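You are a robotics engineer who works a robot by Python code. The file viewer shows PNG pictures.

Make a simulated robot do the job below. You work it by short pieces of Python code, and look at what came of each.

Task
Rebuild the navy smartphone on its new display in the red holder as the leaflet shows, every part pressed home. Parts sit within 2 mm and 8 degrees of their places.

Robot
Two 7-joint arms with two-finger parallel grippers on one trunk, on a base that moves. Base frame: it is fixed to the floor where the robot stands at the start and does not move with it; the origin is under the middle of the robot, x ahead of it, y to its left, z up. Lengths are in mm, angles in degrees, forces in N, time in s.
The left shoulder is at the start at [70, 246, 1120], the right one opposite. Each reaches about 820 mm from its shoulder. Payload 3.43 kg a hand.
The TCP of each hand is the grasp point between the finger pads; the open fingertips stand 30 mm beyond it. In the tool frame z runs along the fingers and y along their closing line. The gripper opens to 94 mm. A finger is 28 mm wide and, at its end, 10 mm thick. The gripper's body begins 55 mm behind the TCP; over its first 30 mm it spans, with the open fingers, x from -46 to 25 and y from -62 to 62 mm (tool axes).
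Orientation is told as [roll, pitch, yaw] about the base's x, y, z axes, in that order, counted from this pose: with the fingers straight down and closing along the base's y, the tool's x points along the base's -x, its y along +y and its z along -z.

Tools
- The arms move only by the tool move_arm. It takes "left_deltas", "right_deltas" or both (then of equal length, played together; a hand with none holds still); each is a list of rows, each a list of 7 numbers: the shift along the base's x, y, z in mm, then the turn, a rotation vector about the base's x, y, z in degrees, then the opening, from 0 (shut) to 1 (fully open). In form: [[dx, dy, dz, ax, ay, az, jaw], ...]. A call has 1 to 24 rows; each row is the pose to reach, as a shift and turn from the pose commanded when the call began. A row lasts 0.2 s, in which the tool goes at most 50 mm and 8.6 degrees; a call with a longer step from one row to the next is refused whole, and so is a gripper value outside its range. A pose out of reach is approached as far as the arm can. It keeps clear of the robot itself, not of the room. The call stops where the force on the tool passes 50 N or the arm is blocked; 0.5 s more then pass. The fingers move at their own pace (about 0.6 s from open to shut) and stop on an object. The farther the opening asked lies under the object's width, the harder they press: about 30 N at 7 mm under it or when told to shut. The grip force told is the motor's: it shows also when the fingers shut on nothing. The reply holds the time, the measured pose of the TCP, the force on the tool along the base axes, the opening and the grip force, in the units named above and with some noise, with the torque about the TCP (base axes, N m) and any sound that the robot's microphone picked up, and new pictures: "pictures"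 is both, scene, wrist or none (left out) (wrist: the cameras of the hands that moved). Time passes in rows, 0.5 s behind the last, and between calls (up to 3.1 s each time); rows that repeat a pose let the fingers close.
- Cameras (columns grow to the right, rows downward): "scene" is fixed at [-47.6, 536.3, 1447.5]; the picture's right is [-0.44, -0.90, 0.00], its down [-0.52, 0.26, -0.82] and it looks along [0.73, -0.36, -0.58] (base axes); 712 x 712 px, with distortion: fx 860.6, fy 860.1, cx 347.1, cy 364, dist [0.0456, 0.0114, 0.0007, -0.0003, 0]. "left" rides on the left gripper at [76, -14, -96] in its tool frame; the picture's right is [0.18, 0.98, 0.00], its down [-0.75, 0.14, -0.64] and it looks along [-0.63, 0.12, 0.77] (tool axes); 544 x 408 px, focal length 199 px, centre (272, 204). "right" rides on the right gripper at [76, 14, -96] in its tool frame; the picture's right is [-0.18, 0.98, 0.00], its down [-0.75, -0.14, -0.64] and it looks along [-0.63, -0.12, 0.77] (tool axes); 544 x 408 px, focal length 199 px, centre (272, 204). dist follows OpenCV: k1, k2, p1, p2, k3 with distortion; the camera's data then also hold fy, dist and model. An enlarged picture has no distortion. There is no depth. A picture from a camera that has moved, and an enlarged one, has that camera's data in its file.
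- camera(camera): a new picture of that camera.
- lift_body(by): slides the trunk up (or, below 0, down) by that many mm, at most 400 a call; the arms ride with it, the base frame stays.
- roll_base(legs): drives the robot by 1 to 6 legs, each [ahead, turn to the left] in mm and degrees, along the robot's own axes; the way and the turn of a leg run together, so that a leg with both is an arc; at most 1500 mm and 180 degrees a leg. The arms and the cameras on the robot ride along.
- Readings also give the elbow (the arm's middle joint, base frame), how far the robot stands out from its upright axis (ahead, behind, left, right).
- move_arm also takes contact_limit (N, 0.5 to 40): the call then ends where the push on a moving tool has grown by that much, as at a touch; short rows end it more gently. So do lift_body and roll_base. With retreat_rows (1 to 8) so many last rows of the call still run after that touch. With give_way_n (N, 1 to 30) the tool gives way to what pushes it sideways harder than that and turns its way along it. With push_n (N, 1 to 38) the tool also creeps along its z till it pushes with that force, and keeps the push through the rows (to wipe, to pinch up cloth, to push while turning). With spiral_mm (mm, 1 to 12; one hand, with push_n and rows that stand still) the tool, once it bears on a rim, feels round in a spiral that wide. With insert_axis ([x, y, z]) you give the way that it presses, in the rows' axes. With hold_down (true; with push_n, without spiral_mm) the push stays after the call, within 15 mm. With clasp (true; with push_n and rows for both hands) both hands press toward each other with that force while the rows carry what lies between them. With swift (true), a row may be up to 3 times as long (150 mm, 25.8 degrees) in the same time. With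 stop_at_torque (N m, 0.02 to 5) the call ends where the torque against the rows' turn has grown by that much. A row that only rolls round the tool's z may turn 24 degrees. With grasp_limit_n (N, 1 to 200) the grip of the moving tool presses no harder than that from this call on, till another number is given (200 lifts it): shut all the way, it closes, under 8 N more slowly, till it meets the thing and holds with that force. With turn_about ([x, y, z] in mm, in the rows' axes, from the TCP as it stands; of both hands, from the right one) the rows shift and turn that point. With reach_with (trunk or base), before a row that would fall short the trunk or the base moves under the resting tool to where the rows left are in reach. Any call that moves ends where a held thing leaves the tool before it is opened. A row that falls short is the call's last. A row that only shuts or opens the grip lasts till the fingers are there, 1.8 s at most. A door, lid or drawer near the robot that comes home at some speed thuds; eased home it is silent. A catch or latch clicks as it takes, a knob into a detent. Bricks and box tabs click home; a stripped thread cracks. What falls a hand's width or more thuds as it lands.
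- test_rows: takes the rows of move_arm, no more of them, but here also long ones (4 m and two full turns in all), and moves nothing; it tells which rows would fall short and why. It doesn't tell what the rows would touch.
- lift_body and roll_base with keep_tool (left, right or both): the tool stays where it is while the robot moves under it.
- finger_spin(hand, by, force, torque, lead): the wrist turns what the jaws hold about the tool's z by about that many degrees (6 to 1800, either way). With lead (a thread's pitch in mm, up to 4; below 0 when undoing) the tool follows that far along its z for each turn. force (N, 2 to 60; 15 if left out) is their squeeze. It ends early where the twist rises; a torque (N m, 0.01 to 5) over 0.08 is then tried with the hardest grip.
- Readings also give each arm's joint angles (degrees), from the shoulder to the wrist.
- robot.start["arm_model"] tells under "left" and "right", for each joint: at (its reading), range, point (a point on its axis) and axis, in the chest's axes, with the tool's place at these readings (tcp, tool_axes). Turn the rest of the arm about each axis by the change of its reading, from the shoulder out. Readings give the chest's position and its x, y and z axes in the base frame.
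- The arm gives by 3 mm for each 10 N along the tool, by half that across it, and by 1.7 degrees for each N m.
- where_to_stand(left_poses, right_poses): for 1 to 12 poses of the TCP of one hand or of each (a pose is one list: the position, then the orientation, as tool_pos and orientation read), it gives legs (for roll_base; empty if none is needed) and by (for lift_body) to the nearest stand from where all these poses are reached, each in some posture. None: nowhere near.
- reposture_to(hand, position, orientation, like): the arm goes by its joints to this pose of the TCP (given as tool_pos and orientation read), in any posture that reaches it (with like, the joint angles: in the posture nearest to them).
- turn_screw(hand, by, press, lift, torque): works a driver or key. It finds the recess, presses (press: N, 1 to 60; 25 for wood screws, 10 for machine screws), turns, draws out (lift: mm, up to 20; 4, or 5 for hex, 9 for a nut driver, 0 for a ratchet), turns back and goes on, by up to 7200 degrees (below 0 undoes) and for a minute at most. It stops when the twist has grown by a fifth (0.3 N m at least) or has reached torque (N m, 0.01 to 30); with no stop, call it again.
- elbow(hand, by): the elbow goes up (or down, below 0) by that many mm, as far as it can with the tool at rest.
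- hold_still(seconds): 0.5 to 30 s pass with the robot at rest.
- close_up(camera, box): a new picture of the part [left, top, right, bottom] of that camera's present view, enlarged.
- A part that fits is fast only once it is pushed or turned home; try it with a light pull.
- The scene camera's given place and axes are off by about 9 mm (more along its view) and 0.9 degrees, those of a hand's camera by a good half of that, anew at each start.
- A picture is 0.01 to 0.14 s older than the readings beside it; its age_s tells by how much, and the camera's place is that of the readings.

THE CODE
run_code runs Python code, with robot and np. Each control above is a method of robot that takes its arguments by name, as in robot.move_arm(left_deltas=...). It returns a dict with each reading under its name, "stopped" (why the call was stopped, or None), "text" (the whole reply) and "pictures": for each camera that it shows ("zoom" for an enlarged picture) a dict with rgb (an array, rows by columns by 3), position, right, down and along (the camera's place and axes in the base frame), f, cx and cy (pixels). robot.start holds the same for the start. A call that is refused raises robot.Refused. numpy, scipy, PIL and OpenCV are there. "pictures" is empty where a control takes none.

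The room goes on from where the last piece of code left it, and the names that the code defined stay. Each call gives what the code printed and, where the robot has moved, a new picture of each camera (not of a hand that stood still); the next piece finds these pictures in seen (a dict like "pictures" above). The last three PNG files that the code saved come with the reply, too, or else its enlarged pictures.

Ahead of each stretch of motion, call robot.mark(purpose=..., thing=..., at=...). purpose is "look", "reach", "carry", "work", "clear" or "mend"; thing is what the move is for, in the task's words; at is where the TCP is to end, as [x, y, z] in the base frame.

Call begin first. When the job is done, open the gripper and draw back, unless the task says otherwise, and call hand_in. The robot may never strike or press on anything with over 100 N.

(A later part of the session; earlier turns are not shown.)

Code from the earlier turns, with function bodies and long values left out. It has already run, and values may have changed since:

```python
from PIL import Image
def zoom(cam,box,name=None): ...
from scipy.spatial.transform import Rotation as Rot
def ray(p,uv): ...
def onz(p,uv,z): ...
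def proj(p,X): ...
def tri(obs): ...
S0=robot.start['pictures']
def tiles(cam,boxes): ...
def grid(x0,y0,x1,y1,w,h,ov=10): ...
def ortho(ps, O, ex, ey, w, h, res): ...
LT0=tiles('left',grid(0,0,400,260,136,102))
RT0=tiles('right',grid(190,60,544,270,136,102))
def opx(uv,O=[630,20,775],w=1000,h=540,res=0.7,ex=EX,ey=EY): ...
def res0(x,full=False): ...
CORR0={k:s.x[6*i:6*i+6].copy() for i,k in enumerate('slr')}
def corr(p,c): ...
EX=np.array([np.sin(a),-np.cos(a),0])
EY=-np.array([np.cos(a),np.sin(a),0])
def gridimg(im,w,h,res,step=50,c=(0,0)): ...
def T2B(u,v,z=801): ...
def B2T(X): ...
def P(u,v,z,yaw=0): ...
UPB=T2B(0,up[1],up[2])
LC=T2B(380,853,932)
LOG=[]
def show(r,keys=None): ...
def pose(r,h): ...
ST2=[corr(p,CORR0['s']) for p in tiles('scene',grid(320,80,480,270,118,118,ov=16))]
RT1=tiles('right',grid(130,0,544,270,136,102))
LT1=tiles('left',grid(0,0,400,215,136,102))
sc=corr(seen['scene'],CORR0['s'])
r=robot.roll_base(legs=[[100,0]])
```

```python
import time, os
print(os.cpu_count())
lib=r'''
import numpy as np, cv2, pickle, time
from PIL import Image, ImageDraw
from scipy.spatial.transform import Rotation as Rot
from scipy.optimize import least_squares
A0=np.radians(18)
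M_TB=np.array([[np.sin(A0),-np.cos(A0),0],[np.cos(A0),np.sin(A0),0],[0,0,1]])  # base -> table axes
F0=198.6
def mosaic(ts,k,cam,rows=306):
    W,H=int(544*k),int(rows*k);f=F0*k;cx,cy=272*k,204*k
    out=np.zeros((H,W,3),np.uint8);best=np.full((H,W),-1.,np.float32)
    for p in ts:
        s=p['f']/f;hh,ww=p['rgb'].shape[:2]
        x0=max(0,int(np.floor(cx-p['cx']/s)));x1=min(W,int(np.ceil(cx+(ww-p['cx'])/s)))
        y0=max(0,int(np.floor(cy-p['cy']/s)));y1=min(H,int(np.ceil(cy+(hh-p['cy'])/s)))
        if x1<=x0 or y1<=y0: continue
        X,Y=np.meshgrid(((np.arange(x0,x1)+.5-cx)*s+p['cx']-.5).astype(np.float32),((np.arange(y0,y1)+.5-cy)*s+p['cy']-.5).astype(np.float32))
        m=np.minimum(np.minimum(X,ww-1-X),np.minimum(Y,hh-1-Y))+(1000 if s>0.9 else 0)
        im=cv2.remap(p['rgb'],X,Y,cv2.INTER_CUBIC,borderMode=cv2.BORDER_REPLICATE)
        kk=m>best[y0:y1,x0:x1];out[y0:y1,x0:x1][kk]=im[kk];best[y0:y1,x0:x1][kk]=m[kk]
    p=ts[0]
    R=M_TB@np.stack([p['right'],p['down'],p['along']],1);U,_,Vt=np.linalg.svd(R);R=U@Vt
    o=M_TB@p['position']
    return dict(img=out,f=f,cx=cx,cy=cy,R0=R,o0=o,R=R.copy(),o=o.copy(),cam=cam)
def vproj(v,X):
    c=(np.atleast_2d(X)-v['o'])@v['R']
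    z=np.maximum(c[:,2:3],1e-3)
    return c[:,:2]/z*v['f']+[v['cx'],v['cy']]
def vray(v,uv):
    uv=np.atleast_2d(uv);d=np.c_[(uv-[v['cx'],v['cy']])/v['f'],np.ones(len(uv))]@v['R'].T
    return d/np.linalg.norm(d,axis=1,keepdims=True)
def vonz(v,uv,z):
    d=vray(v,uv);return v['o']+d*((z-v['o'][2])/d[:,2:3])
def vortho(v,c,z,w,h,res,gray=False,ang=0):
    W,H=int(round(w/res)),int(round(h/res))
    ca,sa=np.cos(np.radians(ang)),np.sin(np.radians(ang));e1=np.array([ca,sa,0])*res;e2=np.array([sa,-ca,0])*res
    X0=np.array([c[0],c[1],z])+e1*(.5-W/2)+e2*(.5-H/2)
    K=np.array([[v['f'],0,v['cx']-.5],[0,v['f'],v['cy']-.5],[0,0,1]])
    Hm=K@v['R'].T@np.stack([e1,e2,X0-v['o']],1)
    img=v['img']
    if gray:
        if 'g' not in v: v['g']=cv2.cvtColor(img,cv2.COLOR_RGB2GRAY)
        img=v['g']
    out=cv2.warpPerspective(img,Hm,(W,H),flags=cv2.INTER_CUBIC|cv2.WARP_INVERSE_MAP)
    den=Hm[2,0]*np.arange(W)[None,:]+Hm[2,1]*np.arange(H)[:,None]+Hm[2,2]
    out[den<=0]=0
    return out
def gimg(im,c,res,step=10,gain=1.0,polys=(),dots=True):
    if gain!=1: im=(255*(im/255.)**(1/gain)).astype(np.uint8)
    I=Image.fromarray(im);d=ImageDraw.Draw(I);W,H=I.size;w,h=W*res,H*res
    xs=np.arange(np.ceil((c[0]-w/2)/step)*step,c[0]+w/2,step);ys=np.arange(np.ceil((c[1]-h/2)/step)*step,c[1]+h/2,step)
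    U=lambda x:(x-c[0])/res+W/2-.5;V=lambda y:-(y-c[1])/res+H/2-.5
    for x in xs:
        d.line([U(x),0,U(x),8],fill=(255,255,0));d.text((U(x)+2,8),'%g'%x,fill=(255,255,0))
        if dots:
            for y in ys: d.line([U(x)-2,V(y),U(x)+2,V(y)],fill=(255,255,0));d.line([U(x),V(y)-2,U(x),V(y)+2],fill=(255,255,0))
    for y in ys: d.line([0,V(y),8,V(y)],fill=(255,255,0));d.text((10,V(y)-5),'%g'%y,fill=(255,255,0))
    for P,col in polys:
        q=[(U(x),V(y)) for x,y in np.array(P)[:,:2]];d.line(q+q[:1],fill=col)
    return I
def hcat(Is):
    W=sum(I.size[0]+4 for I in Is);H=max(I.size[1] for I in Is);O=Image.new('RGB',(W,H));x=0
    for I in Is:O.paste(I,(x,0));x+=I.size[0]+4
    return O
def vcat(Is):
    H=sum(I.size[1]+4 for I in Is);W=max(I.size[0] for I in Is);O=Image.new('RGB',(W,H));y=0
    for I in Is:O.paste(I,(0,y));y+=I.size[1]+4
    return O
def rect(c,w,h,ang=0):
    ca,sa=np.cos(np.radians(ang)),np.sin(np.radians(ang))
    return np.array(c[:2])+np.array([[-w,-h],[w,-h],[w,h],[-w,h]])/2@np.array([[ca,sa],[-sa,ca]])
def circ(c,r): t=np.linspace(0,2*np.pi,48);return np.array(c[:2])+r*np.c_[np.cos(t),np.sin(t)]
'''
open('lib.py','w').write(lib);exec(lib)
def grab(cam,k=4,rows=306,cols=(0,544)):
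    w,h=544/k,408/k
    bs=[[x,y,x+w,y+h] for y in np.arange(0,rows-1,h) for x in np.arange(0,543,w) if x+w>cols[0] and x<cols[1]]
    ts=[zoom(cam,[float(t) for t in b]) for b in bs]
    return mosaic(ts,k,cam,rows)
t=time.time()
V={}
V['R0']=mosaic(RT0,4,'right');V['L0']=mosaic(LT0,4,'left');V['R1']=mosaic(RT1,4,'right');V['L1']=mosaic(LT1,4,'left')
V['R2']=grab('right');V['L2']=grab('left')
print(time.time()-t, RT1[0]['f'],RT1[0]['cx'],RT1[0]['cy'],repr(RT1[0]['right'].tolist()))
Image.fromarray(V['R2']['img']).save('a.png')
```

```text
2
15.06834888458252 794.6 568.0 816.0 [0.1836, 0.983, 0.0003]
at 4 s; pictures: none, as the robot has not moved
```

View /workdir/runs/start0/a.png

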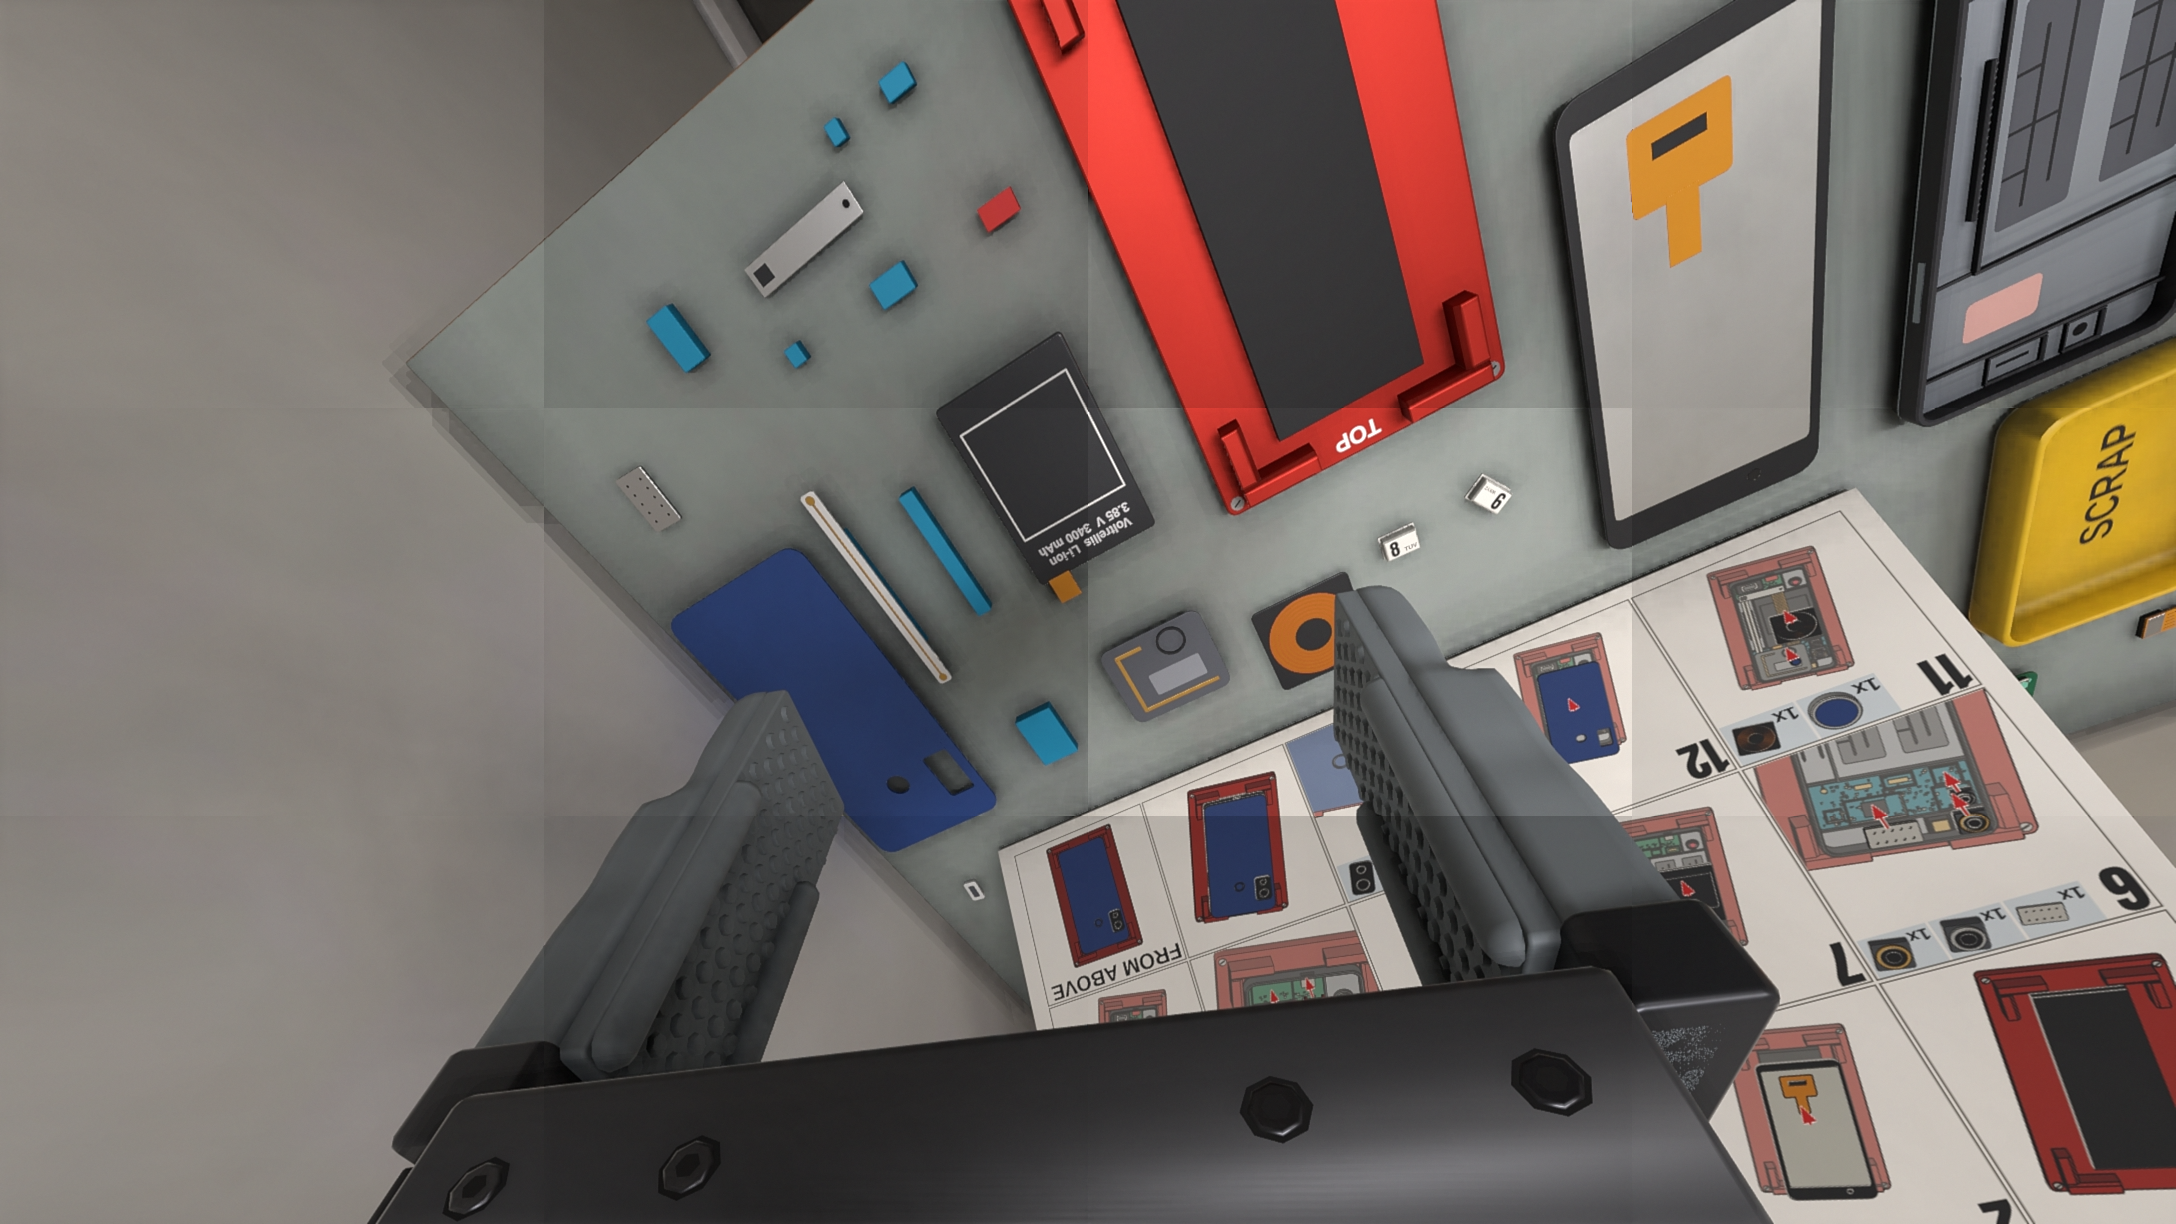

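```python
from scipy.spatial.transform import Slerp
from scipy.interpolate import PchipInterpolator
R00=np.array([[0,-1.,0],[-1,0,0],[0,0,-1]])   # tool axes in table frame at psi=0
def RT(psi=0,tx=0,ty=0):
    # psi about up; tx, ty: lean about the tool's own x and y
    return Rot.from_euler('z',psi,degrees=True).as_matrix()@R00@Rot.from_euler('xy',[tx,ty],degrees=True).as_matrix()
def tpose(r,h):
    p,R=pose(r,h);return M_TB@p,M_TB@R
CMD={};LAST={}
for h in('left','right'):
    p,R=tpose(LOG[-1],h);CMD[h]=dict(p=p,R=RT(-18),j=1.0)
def mark(purpose,thing,at): robot.mark(purpose=purpose,thing=thing,at=[round(float(x),1) for x in M_TB.T@np.array(at,float)])
def plan(h,wps,step=40,astep=7,n=None,ease=True,hold=0):
    c=CMD[h];Ps=[c['p']];Rs=[c['R']];Js=[c['j']]
    for w in wps:
        Ps.append(np.array(w[0],float) if w[0] is not None else Ps[-1]);Rs.append(w[1] if len(w)>1 and w[1] is not None else Rs[-1]);Js.append(w[2]/94. if len(w)>2 and w[2] is not None else Js[-1])
    d=[max(np.linalg.norm(Ps[i+1]-Ps[i])/step,np.degrees(Rot.from_matrix(Rs[i+1]@Rs[i].T).magnitude())/astep,0.3) for i in range(len(wps))]
    s=np.r_[0,np.cumsum(d)];fp=PchipInterpolator(s,np.array(Ps));fr=Slerp(s,Rot.from_matrix(np.array(Rs)))
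    N=n or int(np.ceil(s[-1]*(1.15 if ease else 1)-1e-9))
    while True:
        t=np.arange(1,N+1)/N
        if ease: t=0.8*t+0.2*(3*t*t-2*t**3)
        t=np.clip(t*s[-1],0,s[-1])
        P=fp(t);Rr=fr(t)
        dp=np.linalg.norm(np.diff(np.vstack([Ps[0],P]),axis=0),axis=1).max()
        if dp<49 or n: break
        N+=1
    rv=np.degrees((Rr*Rot.from_matrix(c['R']).inv()).as_rotvec())
    rows=np.c_[(P-c['p'])@M_TB,rv@M_TB,np.clip(np.interp(t,s,Js),0,1)].round(4).tolist()
    rows+=[rows[-1]]*hold
    return rows,dict(p=Ps[-1].copy(),R=Rs[-1].copy(),j=Js[-1])
def eul(R):
    M=R@R00.T;e=Rot.from_matrix(M).as_euler('xyz',degrees=True);return e
def rep(r,h):
    p,R=tpose(r,h)
    print(f"{h[0]} t={r['time_s']} pos",p,'cmd',CMD[h]['p'],'ori',eul(R),'F',M_TB@r[h+'_contact_force'],'open',r[h+'_opening'],'grip',r[h+'_grip_force'],'stop',r['stopped'])
    known=('time_s','left_','right_','trunk t','robot x','stands','chest')
    ex=[l for l in r['text'].split('\n') if not l.startswith(known)]
    if ex: print('   ',ex)
def go(h,*wps,step=40,astep=7,n=None,ease=True,hold=0,**kw):
    rows,end=plan(h,wps,step,astep,n,ease,hold)
    r=robot.move_arm(**{h+'_deltas':rows},**kw);LOG.append(r);LAST[h]=r
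    p,R=tpose(r,h)
    if r['stopped'] or 'push_n' in kw or np.linalg.norm(p-end['p'])>4: end['p']=p
    CMD[h]=end;rep(r,h);return r
def test(h,*wps,**kw):
    rows,end=plan(h,wps,**kw);r=robot.test_rows(**{h+'_deltas':rows});print(len(rows),r['text'])
test('right',([305,590,935],RT(0)),([227,676,870],),([227,676,836],))
mark('reach','display',[227,676,836])
go('right',([305,590,935],RT(0)))
V['R3']=grab('right');Image.fromarray(V['R3']['img']).resize((1450,816)).save('a.png');show(LAST['right'],['joint','elbow','chest'])
```

```text
10 every row is in reach
r t=5.2 pos [304.46 588.84 936.7 ] cmd [305. 590. 935.] ori [ 0.1 -0.1  0.3] F [-0.06  0.13  1.2 ] open 94.2 grip 0.0 stop None
    ["right joints allow a turn about the tool's z of: [100.0, -300.0]"]
{'stopped': None, 'left_joint angles': [159.7, 6.1, 2.3, 86.7, 18.6, -87.1, 27.5], 'left_elbow': [457.4, 274.6, 1380.4], 'right_joint angles': [155.8, 2.9, 26.4, 123.3, -10.2, -43.8, 33.9], 'right_elbow': [473.5, -247.0, 1374.0], "right joints allow a turn about the tool's z of": [100.0, -300.0], 'chest position': [260.8, 0.7, 1119.8]}
at 5 s; pictures: scene, right, a.png
```

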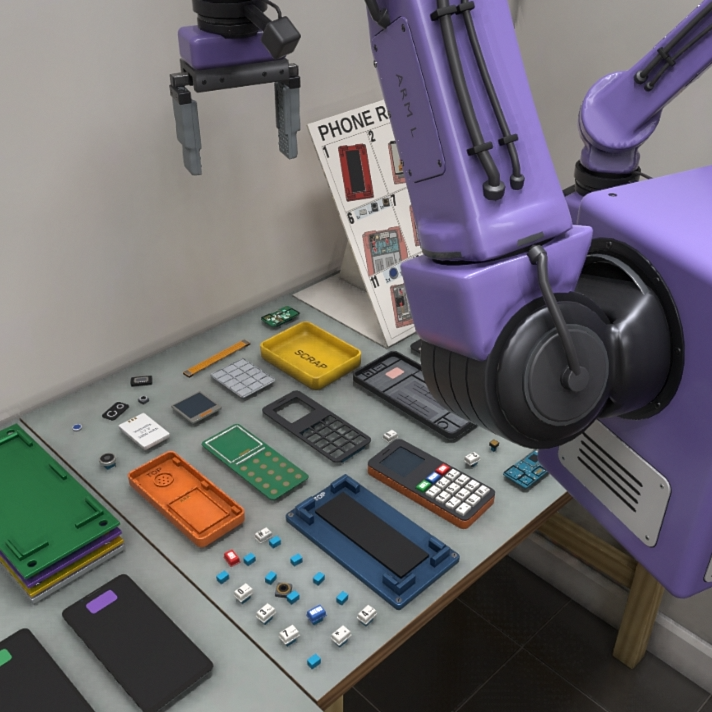

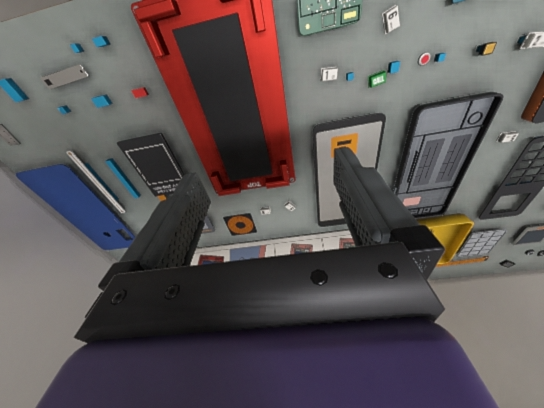

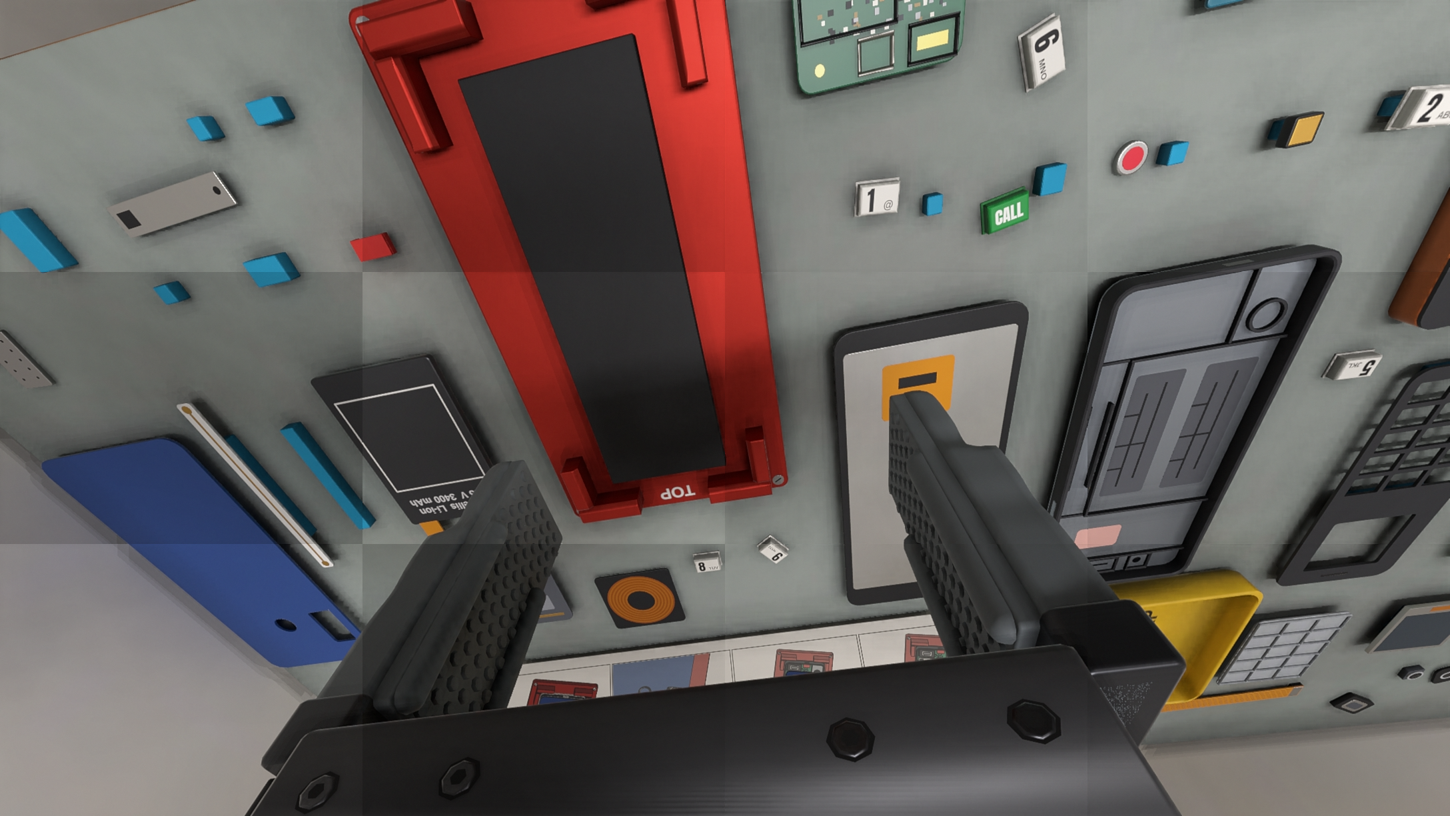

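```python
lib2=r'''
import scipy.sparse as sp, scipy.sparse.linalg as spl
CAMP={'left':np.array([76,-14,-96.]),'right':np.array([76,14,-96.])}
def camaxes(h):
    a=np.array([0,0,0.])-CAMP[h];a/=np.linalg.norm(a)
    r=np.array([-0.1836,0.983,0]) if h=='right' else np.array([0.1836,0.983,0]);r/=np.linalg.norm(r)
    a=np.array([-0.632,-0.118,0.766]) if h=='right' else np.array([-0.632,0.118,0.766]);a-=r*(a@r);a/=np.linalg.norm(a)
    return np.stack([r,np.cross(a,r),a],1)
def gmask(v,op,extra=None):
    h=v['cam'];t=dict(o=CAMP[h],R=camaxes(h),f=v['f'],cx=v['cx'],cy=v['cy'])
    m=np.ones(v['img'].shape[:2],np.uint8)
    bx=[((-15,15),(op/2-2,op/2+20),(-60,12)),((-15,15),(-op/2-20,-op/2+2),(-60,12)),((-14,14),(op/2-2,op/2+12),(0,33)),((-14,14),(-op/2-12,-op/2+2),(0,33)),((-46,26),(-66,66),(-85,-52))]+(extra or [])
    for b in bx:
        P=np.array([[x,y,z] for x in b[0] for y in b[1] for z in b[2]],float)
        q=np.clip(vproj(t,P),-1e4,1e4).astype(np.int32);cv2.fillConvexPoly(m,cv2.convexHull(q),0)
    m[v['img'].max(2)==0]=0
    k=int(v['f']/F0*5)*2+1
    v['mask']=cv2.erode(m,np.ones((k,k),np.uint8),borderValue=0);v['op']=op
def visible(v,X):
    q=vproj(v,X);H,W=v['mask'].shape;ok=(q[:,0]>0)&(q[:,0]<W-1)&(q[:,1]>0)&(q[:,1]<H-1)&((np.atleast_2d(X)-v['o'])@v['R'][:,2]>20)
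    qi=np.clip(q,0,[W-1,H-1]).astype(int);return ok&(v['mask'][qi[:,1],qi[:,0]]>0)
def gsd(v,X):
    d=np.atleast_2d(X)-v['o'];r=np.linalg.norm(d,axis=1);z=d@v['R'][:,2]
    return z/v['f']*np.sqrt(z/r)*np.sqrt(r/np.abs(d[:,2]))
def match(vr,v,X,search=3.,np_=17):
    res=max(gsd(vr,X)[0],gsd(v,X)[0],0.12)*0.8
    T=vortho(vr,X,X[2],np_*res,np_*res,res,True)
    m=int(np.ceil(search/res))+1
    I=vortho(v,X,X[2],(np_+2*m)*res,(np_+2*m)*res,res,True)
    T=cv2.GaussianBlur(T.astype(np.float32),(0,0),0.6);I=cv2.GaussianBlur(I.astype(np.float32),(0,0),0.6)
    c=cv2.matchTemplate(I,T,cv2.TM_CCOEFF_NORMED);_,mx,_,(j,i)=cv2.minMaxLoc(c)
    if mx<0.88 or i in(0,2*m) or j in(0,2*m): return None
    p=c[i-1:i+2,j-1:j+2];g=np.array([p[1,2]-p[1,0],p[2,1]-p[0,1]])/2
    hxy=(p[2,2]+p[0,0]-p[0,2]-p[2,0])/4
    Hs=np.array([[p[1,2]+p[1,0]-2*p[1,1],hxy],[hxy,p[2,1]+p[0,1]-2*p[1,1]]])
    if np.linalg.eigvalsh(Hs).max()>-0.02: return None
    c2=c.copy();c2[max(0,i-3):i+4,max(0,j-3):j+4]=-1
    if c2.max()>mx-0.03: return None
    d=-np.linalg.solve(Hs,g)
    if np.abs(d).max()>1: return None
    Y=X+np.array([(j+d[0]-m)*res,-(i+d[1]-m)*res,0])
    return vproj(v,Y)[0]
def detect(v,z=807,n=500,box=(-300,660,440,980),q=0.01):
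    c=v['o'][:2];h=v['o'][2]-z;res=max(0.15,h/v['f']*1.1);w=min(4.2*h,1100)
    a=v['R'][:2,2];c=c+a/np.linalg.norm(a)*h*0.7
    g=vortho(v,c,z,w,w,res,True);pts=cv2.goodFeaturesToTrack(np.sqrt(g.astype(np.float32)),n*3,q,7,blockSize=7)
    if pts is None: return np.zeros((0,3))
    pts=pts[:,0];X=np.c_[c[0]+(pts[:,0]+.5-g.shape[1]/2)*res,c[1]-(pts[:,1]+.5-g.shape[0]/2)*res,np.full(len(pts),z)]
    ok=visible(v,X)&(X[:,0]>box[0])&(X[:,0]<box[1])&(X[:,1]>box[2])&(X[:,1]<box[3])&(gsd(v,X)<2.2*res)&~((X[:,1]>772)&(X[:,0]>150)&(X[:,0]<640))
    return X[ok][:n]
def skew(w):
    S=np.zeros(w.shape[:-1]+(3,3));S[...,0,1]=-w[...,2];S[...,0,2]=w[...,1];S[...,1,0]=w[...,2];S[...,1,2]=-w[...,0];S[...,2,0]=-w[...,1];S[...,2,1]=w[...,0];return S
HE={'left':np.zeros(6),'right':np.zeros(6)}   # camera-frame shift (mm) and turn (rad)
def prior(v):
    e=HE[v['cam']];return v['o0']+v['R0']@e[:3],v['R0']@Rot.from_rotvec(e[3:]).as_matrix()
def ba(V,MP,iters=6,sig=0.3,verbose=True,fixed=(),fixHE=False):
    names=[n for n in V if not V[n].get('off')];vi={n:i for i,n in enumerate(names)};nv=len(names)
    P=[m for m in MP if sum(n in vi for n in m['obs'])>=2];X=np.array([m['X'] for m in P])
    ov=np.array([vi[n] for m in P for n in m['obs'] if n in vi]);op=np.array([j for j,m in enumerate(P) for n in m['obs'] if n in vi]);uv=np.array([u for m in P for n,u in m['obs'].items() if n in vi])
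    f=np.array([V[n]['f'] for n in names])[ov];cc=np.array([[V[n]['cx'],V[n]['cy']] for n in names])[ov]
    N=6*nv+12+3*len(P);hi={'left':6*nv,'right':6*nv+6}
    for it in range(iters):
        O=np.array([V[n]['o'] for n in names]);R=np.array([V[n]['R'] for n in names])
        c=np.einsum('ni,nij->nj',X[op]-O[ov],R[ov]);r=c[:,:2]/c[:,2:]*f[:,None]+cc-uv
        e=np.linalg.norm(r,axis=1);s=max(sig,np.median(e));w=1/np.sqrt(1+(e/(1.5*s))**2)/s/1.5
        D=np.zeros((len(c),2,3));D[:,0,0]=D[:,1,1]=1;D[:,:,2]=-c[:,:2]/c[:,2:];D*=(f/c[:,2]*w)[:,None,None]
        JX=D@R[ov].transpose(0,2,1);Jr=D@skew(c)
        J=np.concatenate([-JX,Jr,JX],2);cols=np.c_[6*ov[:,None]+np.arange(6),6*nv+12+3*op[:,None]+np.arange(3)]
        A=sp.csr_matrix((J.ravel(),(np.repeat(np.arange(2*len(c)),9),np.repeat(cols,2,0).ravel())),shape=(2*len(c),N));b=(r*w[:,None]).ravel()
        B=np.zeros((6*nv+12,6*nv+12));bb=np.zeros(6*nv+12);pr={}
        for n,i in vi.items():
            v=V[n];o,Rp=prior(v);so,sr=v.get('so',0.6),np.radians(v.get('sr',0.1));k=hi[v['cam']]
            bb[6*i:6*i+3]=(v['o']-o)/so;B[6*i:6*i+3,6*i:6*i+3]=np.eye(3)/so;B[6*i:6*i+3,k:k+3]=-v['R0']/so
            bb[6*i+3:6*i+6]=Rot.from_matrix(Rp.T@v['R']).as_rotvec()/sr;B[6*i+3:6*i+6,6*i+3:6*i+6]=np.eye(3)/sr;B[6*i+3:6*i+6,k+3:k+6]=-np.eye(3)/sr
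            pr[n]=np.r_[v['o']-o,np.degrees(Rp@bb[6*i+3:6*i+6]*sr)]
        for h,k in hi.items():
            m0,sg=HEP[h];bb[k:k+6]=(HE[h]-m0)/sg;B[k:k+6,k:k+6]=np.diag(1/sg)
        B=sp.hstack([sp.csr_matrix(B),sp.csr_matrix((6*nv+12,3*len(P)))])
        dg=np.r_[np.zeros(6*nv+12),np.full(3*len(P),1e-4)]
        for n in fixed: dg[6*vi[n]:6*vi[n]+6]=1e14
        if fixHE: dg[6*nv:6*nv+12]=1e14
        Hh=(A.T@A+B.T@B+sp.diags(dg)).tocsr();g=A.T@b+B.T@bb;k=6*nv+12
        Hpp=np.zeros((len(P),3,3));np.add.at(Hpp,op,JX.transpose(0,2,1)@JX);Hpp+=np.eye(3)*1e-4
        Hi=sp.bsr_matrix((np.linalg.inv(Hpp),np.arange(len(P)),np.arange(len(P)+1))).tocsr()
        Hcp=Hh[:k,k:];S=Hh[:k,:k].toarray()-(Hcp@Hi@Hcp.T).toarray()
        dc=-np.linalg.solve(S,g[:k]-Hcp@(Hi@g[k:]));dX=-(Hi@(g[k:]+Hcp.T@dc)).reshape(-1,3)
        X+=np.clip(dX,-10,10)
        for n,i in vi.items(): V[n]['o']=V[n]['o']+dc[6*i:6*i+3];V[n]['R']=V[n]['R']@Rot.from_rotvec(dc[6*i+3:6*i+6]).as_matrix()
        for h,kk in hi.items(): HE[h]=HE[h]+dc[kk:kk+6]
    emax=np.zeros(len(P));np.maximum.at(emax,op,e);sz=np.sqrt(np.linalg.inv(Hpp)[:,2,2])
    for j,m in enumerate(P): m['X']=X[j];m['e']=emax[j];m['sz']=sz[j]
    if verbose:
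        print('pts',len(P),'obs',len(e),'med',np.median(e));sd=np.sqrt(np.diag(np.linalg.inv(S)))
        for n,i in vi.items():
            if verbose>1 or i>=nv-4: print(' ',n,(ov==i).sum(),'%.2f'%np.median(e[ov==i]) if (ov==i).any() else '',pr[n])
        for h,k in hi.items(): print(' ',h,HE[h][:3],np.degrees(HE[h][3:]),'+-',sd[k:k+3],np.degrees(sd[k+3:k+6]))
HEP={h:(np.zeros(6),np.r_[3,3,3,np.radians([.4,.4,.4])]) for h in HE}
def rematch(V,MP,search,only=None):
    Xs=np.array([m['X'] for m in MP]);vis={n:visible(v,Xs) for n,v in V.items() if (only is None or n in only)}
    for j,m in enumerate(MP):
        if only is None: m['obs']={m['ref']:m['obs'][m['ref']]}
        X=vonz(V[m['ref']],m['obs'][m['ref']],m['X'][2])[0]
        for n in vis:
            if n==m['ref']: continue
            m['obs'].pop(n,None)
            if not vis[n][j] or not (m.get('t0',-1)<=V[n].get('t',0)<=m.get('t1',1e9)): continue
            u=match(V[m['ref']],V[n],X,search)
            if u is not None: m['obs'][n]=u
def addpts(V,MP,n,z=807,k=400,**kw):
    new=[dict(X=X,ref=n,obs={n:vproj(V[n],X)[0]}) for X in detect(V[n],z,k,**kw)];MP+=new;return new
'''
open('lib2.py','w').write(lib2);exec(lib2)
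for n,v in V.items(): gmask(v,94);v['t']=0
for h,k in(('left','l'),('right','r')):
    R0=np.stack([S0[h][a] for a in('right','down','along')],1);HE[h]=np.r_[R0.T@CORR0[k][:3],R0.T@np.radians(CORR0[k][3:])]
for v in V.values(): v['o'],v['R']=prior(v)
t=time.time();MP=[]
for n in V: addpts(V,MP,n,k=300)
print(len(MP));rematch(V,MP,7);ba(V,MP,8,verbose=2)
MP=[m for m in MP if len(m['obs'])>1 and 790<m['X'][2]<850]
rematch(V,MP,2.5);ba(V,MP,8,verbose=2);print(time.time()-t)
```

```text
1942
pts 1132 obs 3468 med 0.06383793717068101
  R0 319 0.13 [ 0.07  0.41 -0.34 -0.02  0.   -0.02]
  L0 682 0.06 [-0.63 -0.24  0.58 -0.   -0.03 -0.03]
  R1 557 0.07 [-0.19  0.    0.65  0.1  -0.02  0.  ]
  L1 641 0.06 [-0.14 -0.11 -0.85 -0.04  0.02  0.05]
  R2 434 0.05 [-0.35  0.18 -0.29 -0.08  0.01 -0.05]
  L2 398 0.04 [ 0.61  0.16  0.31  0.07  0.04 -0.  ]
  R3 437 0.07 [ 0.63 -0.41 -0.07 -0.01  0.01  0.05]
  left [ 3.4  -3.38 -4.24] [-0.47  0.65  0.14] +- [1.56 1.78 1.66] [0.12 0.15 0.15]
  right [ 0.07 -0.46  1.06] [ 0.   -0.16  0.14] +- [1.5 1.6 1.8] [0.12 0.15 0.14]
pts 1107 obs 3483 med 0.05838503898433972
  R0 322 0.11 [ 0.07  0.4  -0.33 -0.02  0.   -0.02]
  L0 681 0.06 [-0.63 -0.23  0.57 -0.   -0.03 -0.03]
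  R1 555 0.06 [-0.18  0.    0.66  0.1  -0.02  0.  ]
  L1 654 0.05 [-0.13 -0.1  -0.84 -0.04  0.02  0.05]
  R2 434 0.04 [-0.36  0.19 -0.3  -0.08  0.01 -0.05]
  L2 402 0.04 [ 0.6   0.14  0.32  0.08  0.04 -0.  ]
  R3 435 0.06 [ 0.63 -0.41 -0.07 -0.    0.01  0.05]
  left [ 3.43 -3.39 -4.23] [-0.48  0.64  0.14] +- [1.56 1.78 1.67] [0.12 0.15 0.15]
  right [ 0.07 -0.42  1.08] [ 0.   -0.16  0.14] +- [1.5 1.6 1.8] [0.12 0.15 0.14]
9.853101968765259
at 5 s; pictures: none, as the robot has not moved
```

```python
def hmap(n,c,z,w,h,res,step=10,gain=1.3,szmax=0.25,emax=0.35,z0=800,sp_=14):
    v=V[n];I=gimg(vortho(v,c,z,w,h,res),c,res,step,gain,dots=False);d=ImageDraw.Draw(I);W,H=I.size;done=[]
    for m in sorted([m for m in MP if len(m['obs'])>1 and 'sz' in m],key=lambda m:m['sz']):
        if m['sz']<szmax and m['e']<emax and n in m['obs']:
            Y=vonz(v,m['obs'][n],z)[0];x,y=(Y[0]-c[0])/res+W/2,-(Y[1]-c[1])/res+H/2
            if 0<x<W and 0<y<H and all(abs(x-a)>2*sp_ or abs(y-b)>sp_ for a,b in done):
                done.append((x,y));d.ellipse([x-1,y-1,x+1,y+1],fill=(0,255,0));d.text((x+2,y-5),'%.1f'%(m['X'][2]-z0),fill=(0,255,0))
    return I
hmap('R3',(250,620),810,340,310,0.24,szmax=0.6).save('a.png')
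hmap('R2',(530,620),808,280,330,0.28,szmax=0.6).save('b.png')
```

```text
at 5 s; pictures: a.png, b.png
```

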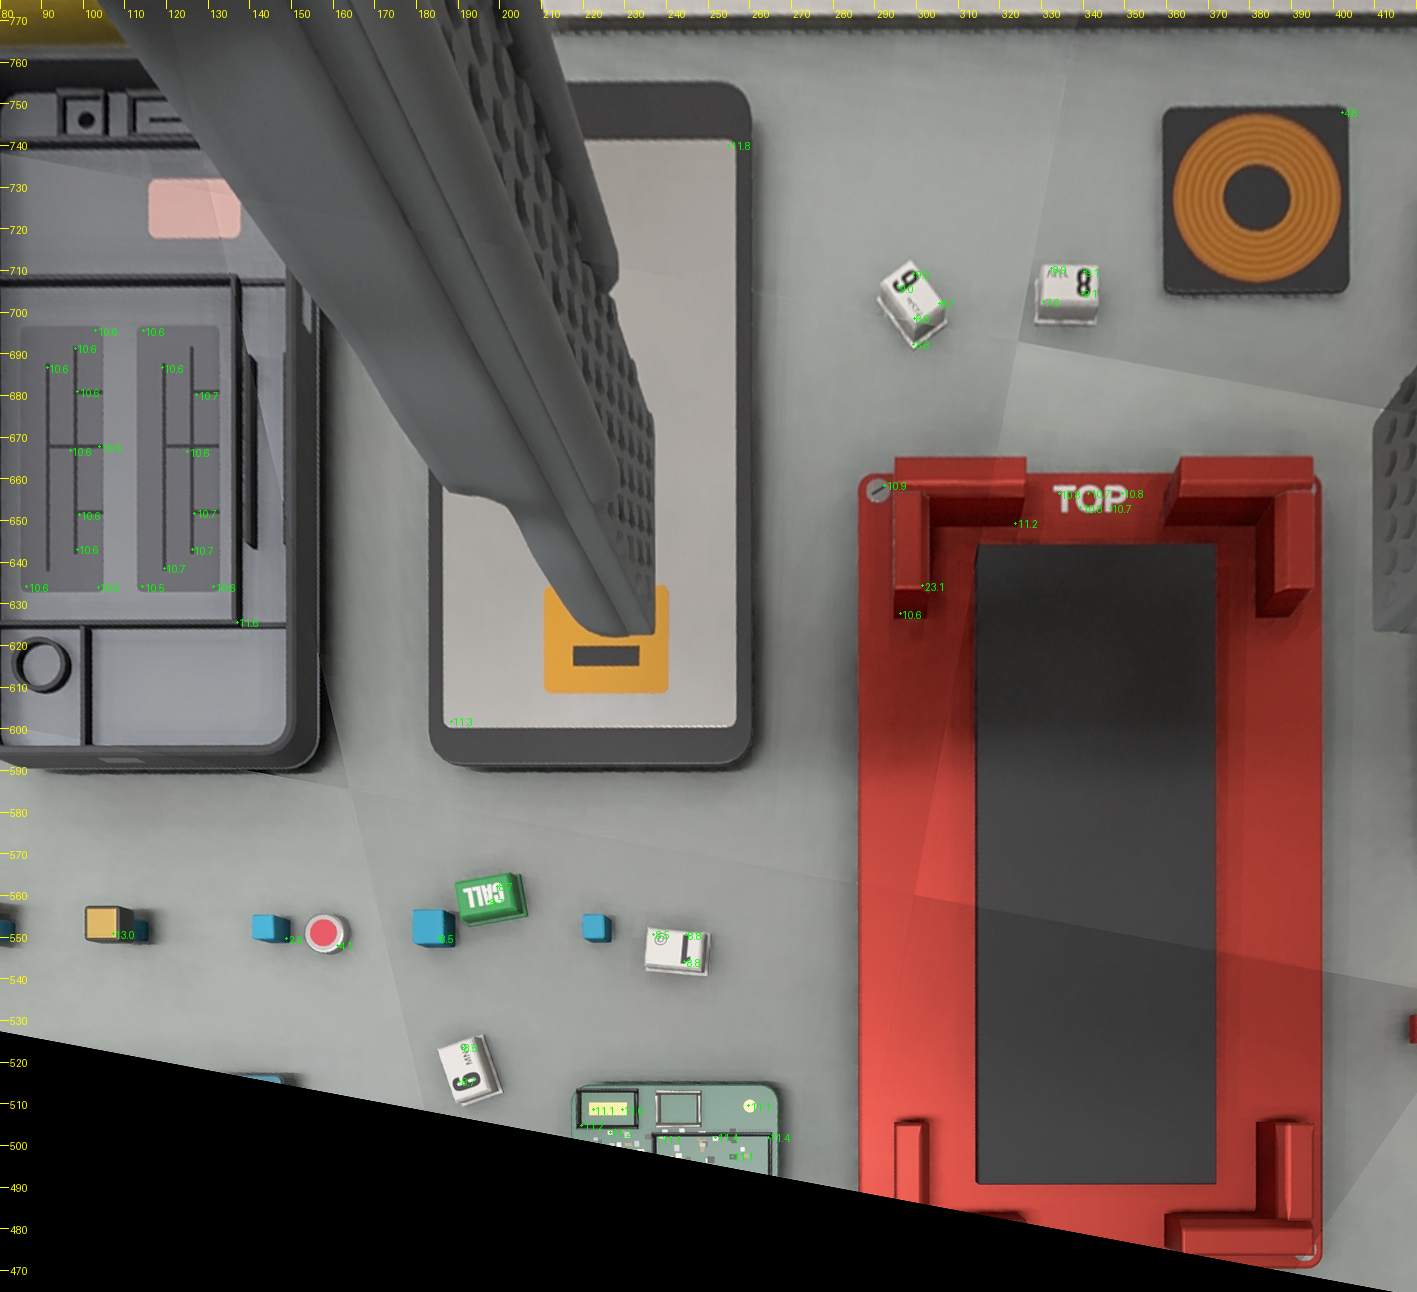

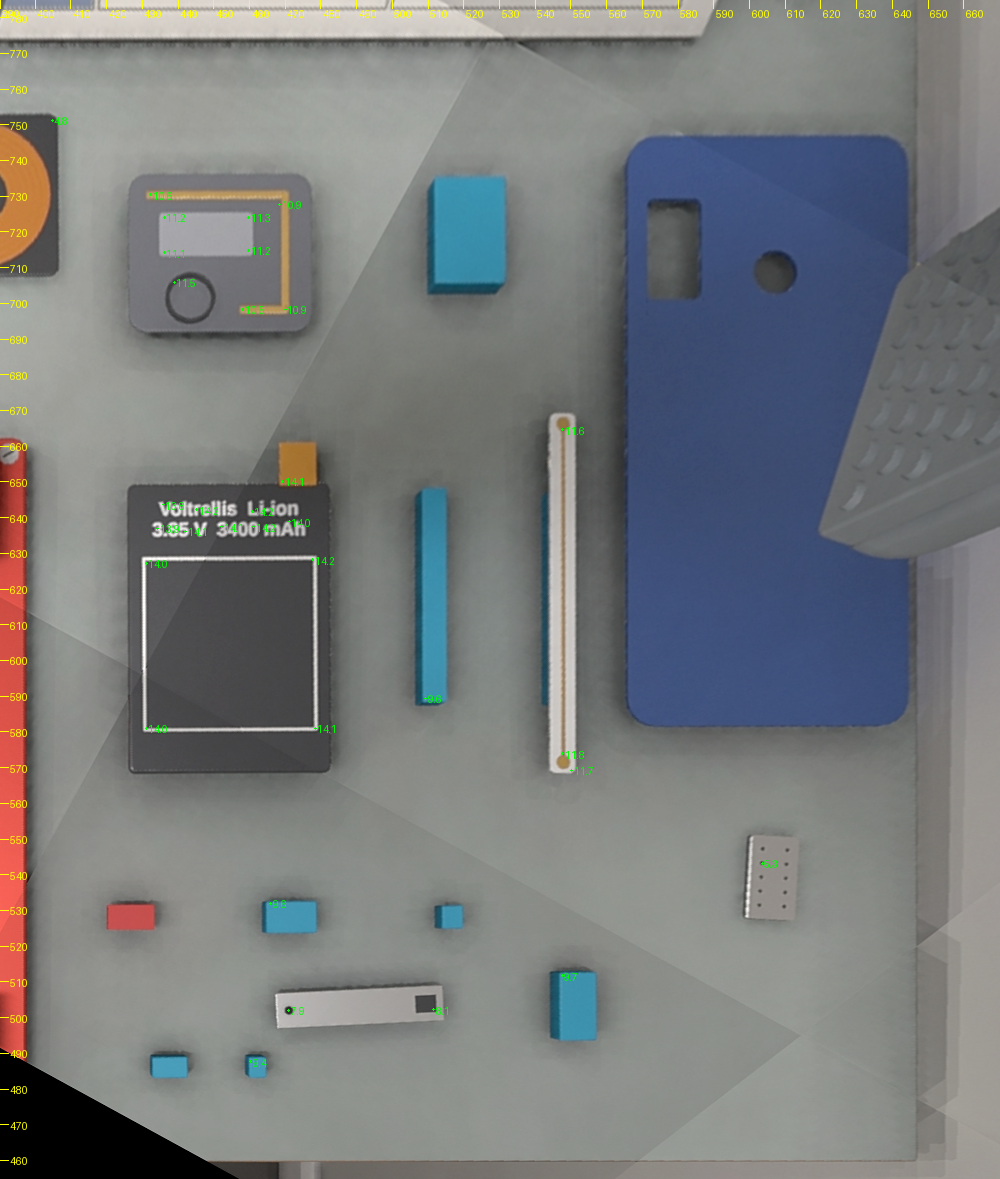

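```python
def pview(v,O,e1,e2,w,h,res):
    W,H=int(round(w/res)),int(round(h/res));e1=np.array(e1,float)*res;e2=np.array(e2,float)*res
    X0=np.array(O,float)+e1*(.5-W/2)+e2*(.5-H/2)
    K=np.array([[v['f'],0,v['cx']-.5],[0,v['f'],v['cy']-.5],[0,0,1]])
    return cv2.warpPerspective(v['img'],K@v['R'].T@np.stack([e1,e2,X0-v['o']],1),(W,H),flags=cv2.INTER_CUBIC|cv2.WARP_INVERSE_MAP)
# nominal camera in the tool, from readings
for h in('left','right'):
    p,R=tpose(robot.start,h);v=V[h[0].upper()+'0'];print(h,R.T@(v['o0']-p));print(np.round(R.T@v['R0'],4).tolist());print(np.round(camaxes(h),4).tolist())
p,R=tpose(LAST['right'],'right');v=V['R3'];print(R.T@(v['o0']-p),np.round(R.T@v['R0'],4).tolist())
def toolcam(v,off=None):
    h=v['cam'];A=camaxes(h);e=HE[h]
    return dict(img=v['img'],f=v['f'],cx=v['cx'],cy=v['cy'],o=CAMP[h]+A@e[:3] if off is None else off,R=A@Rot.from_rotvec(e[3:]).as_matrix())
Is=[]
for n in('R2','L2'):
    t=toolcam(V[n]);print(t['o'])
    for y in(-47,47): Is.append(gimg(pview(t,[0,y,5],[1,0,0],[0,0,-1],44,70,0.125),(0,5),0.125,5,1.7))
hcat(Is).save('a.png')
```

```text
left [ 76.37 -15.77 -95.93]
[[0.1863, -0.7535, -0.6305], [0.9825, 0.1434, 0.1189], [0.0008, -0.6416, 0.7671]]
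[[0.1836, -0.7529, -0.632], [0.983, 0.1406, 0.118], [0.0, -0.6429, 0.766]]
right [ 76.83  15.77 -95.9 ]
[[-0.1823, -0.7529, -0.6324], [0.9832, -0.1403, -0.1165], [-0.001, -0.643, 0.7659]]
[[-0.1836, -0.7529, -0.632], [0.983, -0.1406, -0.118], [0.0, -0.6429, 0.766]]
[ 77.73  15.59 -95.36] [[-0.1861, -0.7534, -0.6307], [0.9825, -0.1427, -0.1194], [-0.0001, -0.6419, 0.7668]]
[ 75.63  14.   -94.9 ]
[ 81.86 -11.61 -97.06]
at 5 s; pictures: a.png
```

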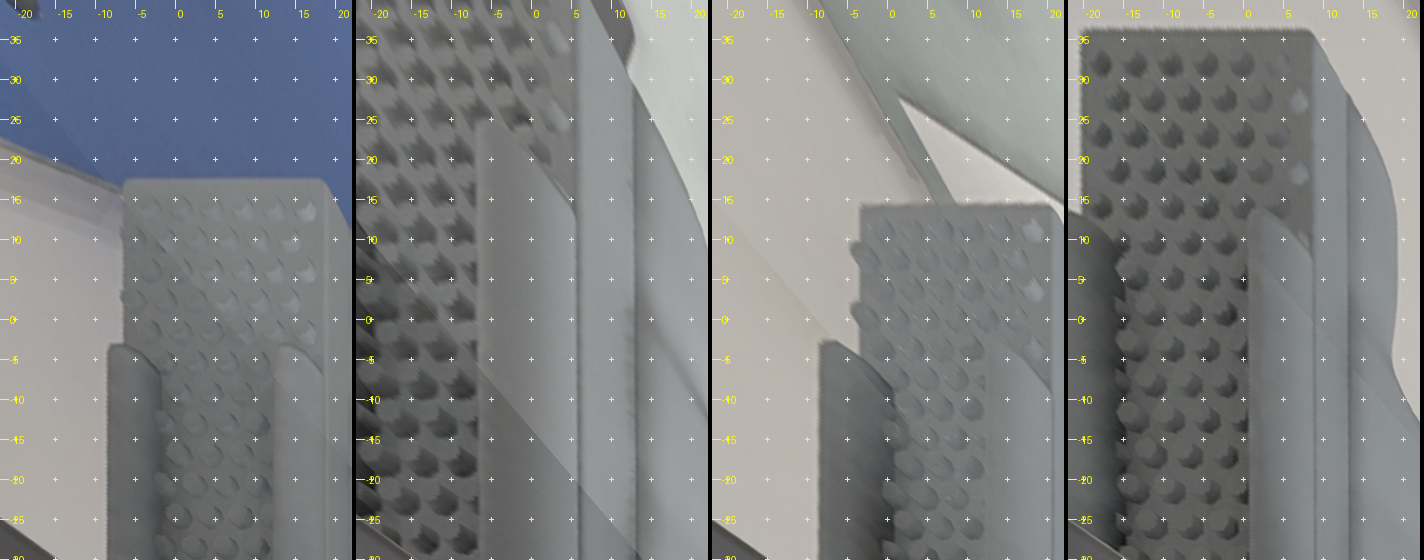

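```python
Z={}
Z['r-']=zoom('right',[145,165,235,232.5]);Z['r+']=zoom('right',[305,138,395,205.5])
Z['l-']=zoom('left',[135,140,225,207.5]);Z['l+']=zoom('left',[285,165,375,232.5])
def up(p,k=1.4,g=1.6):
    im=(255*(p['rgb']/255.)**(1/g)).astype(np.uint8);return Image.fromarray(im).resize((int(544*k),int(408*k)),Image.BICUBIC)
def ticks(I,k,step=50):
    d=ImageDraw.Draw(I)
    for x in range(0,544,step):
        for y in range(0,408,step): d.point((x*k,y*k),fill=(255,255,0))
    return I
hcat([up(Z['r-'],2),up(Z['r+'],2)]).save('a.png');hcat([up(Z['l-'],2),up(Z['l+'],2)]).save('b.png')
hcat([up(Z['r-'],1.5),up(Z['r+'],1.5)]).save('a.png');hcat([up(Z['l-'],1.5),up(Z['l+'],1.5)]).save('b.png')
```

```text
at 5 s; pictures: a.png, b.png
```

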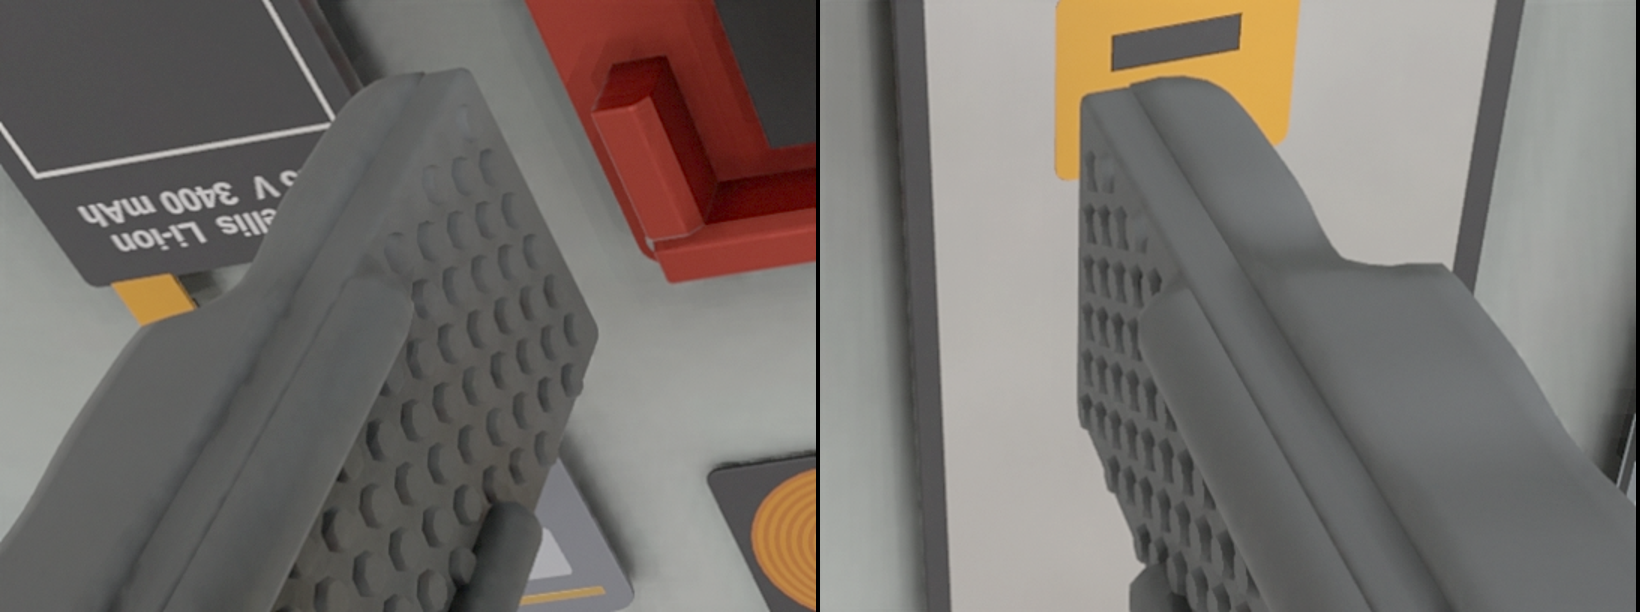

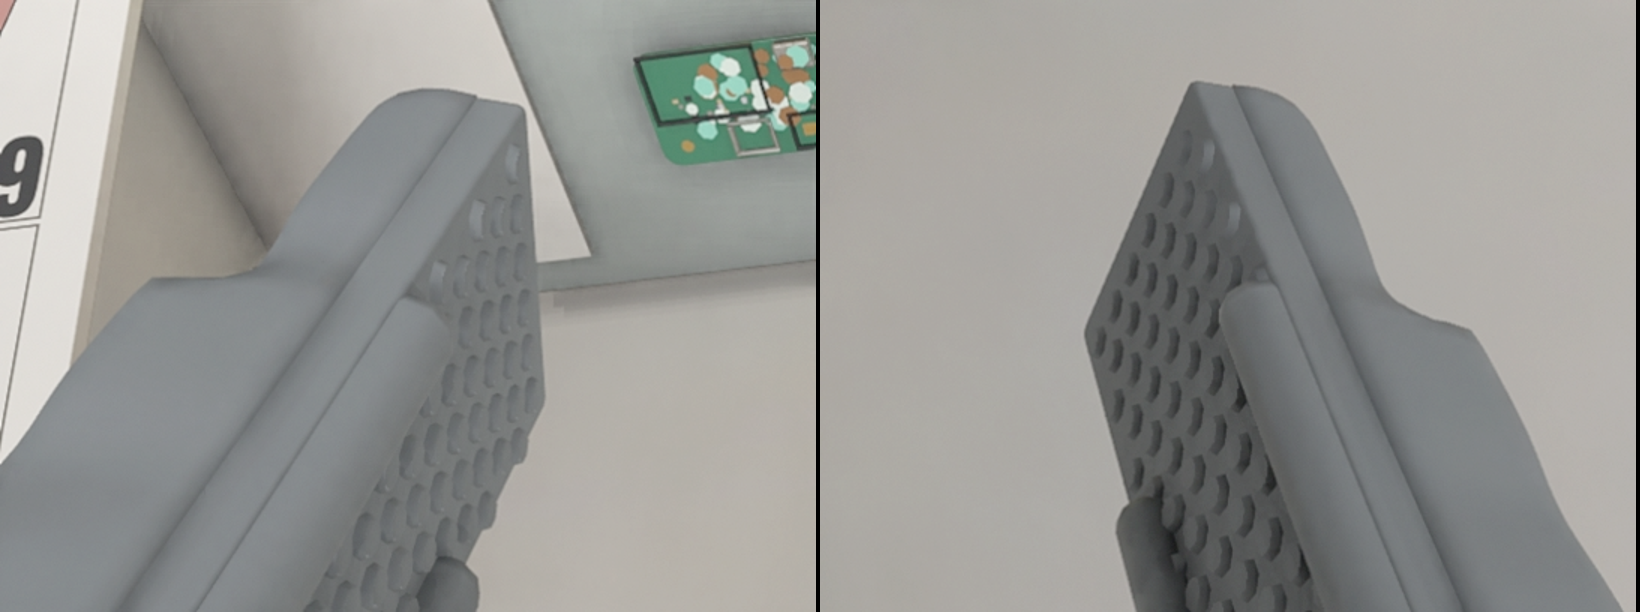

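```python
picks={'right':[('r-',(468,67),1,-1),('r-',(600,333),-1,-1),('r+',(261,95),1,1),('r+',(257,418),-1,1)],
'left':[('l-',(524,106),1,-1),('l-',(546,402),-1,-1),('l+',(376,81),1,1),('l+',(264,333),-1,1)]}
for h,pk in picks.items():
    A=camaxes(h)@Rot.from_rotvec(HE[h][3:]).as_matrix()
    for mode in(0,1):
        def f(x):
            out=[]
            for k,uv,sx,sy in pk:
                p=Z[k];X=np.array([sx*(x[3] if mode==0 else 14),sy*(47.07 if mode==0 else x[3]),30]);c=(X-x[:3])@A
                out+=list(c[:2]/c[2]*p['f']+[p['cx'],p['cy']]-np.array(uv)/1.5)
            return out
        s=least_squares(f,[76,0,-96,14 if mode==0 else 47]);print(h,s.x,np.array(s.fun))
```

```text
right [ 74.96  18.44 -90.64  13.76] [-0.92 -0.23  1.41  2.81 -0.45  0.58  0.16 -3.02]
right [ 76.24  18.75 -92.71  47.88] [-0.92 -0.23  1.41  2.81 -0.45  0.58  0.16 -3.02]
left [ 81.68  -7.67 -94.04  13.46] [ 0.3   0.09 -0.42  0.46 -1.02 -0.57  1.24  0.03]
left [ 84.93  -7.97 -98.98  48.94] [ 0.3   0.09 -0.42  0.46 -1.02 -0.57  1.24  0.03]
at 5 s; pictures: none, as the robot has not moved
```

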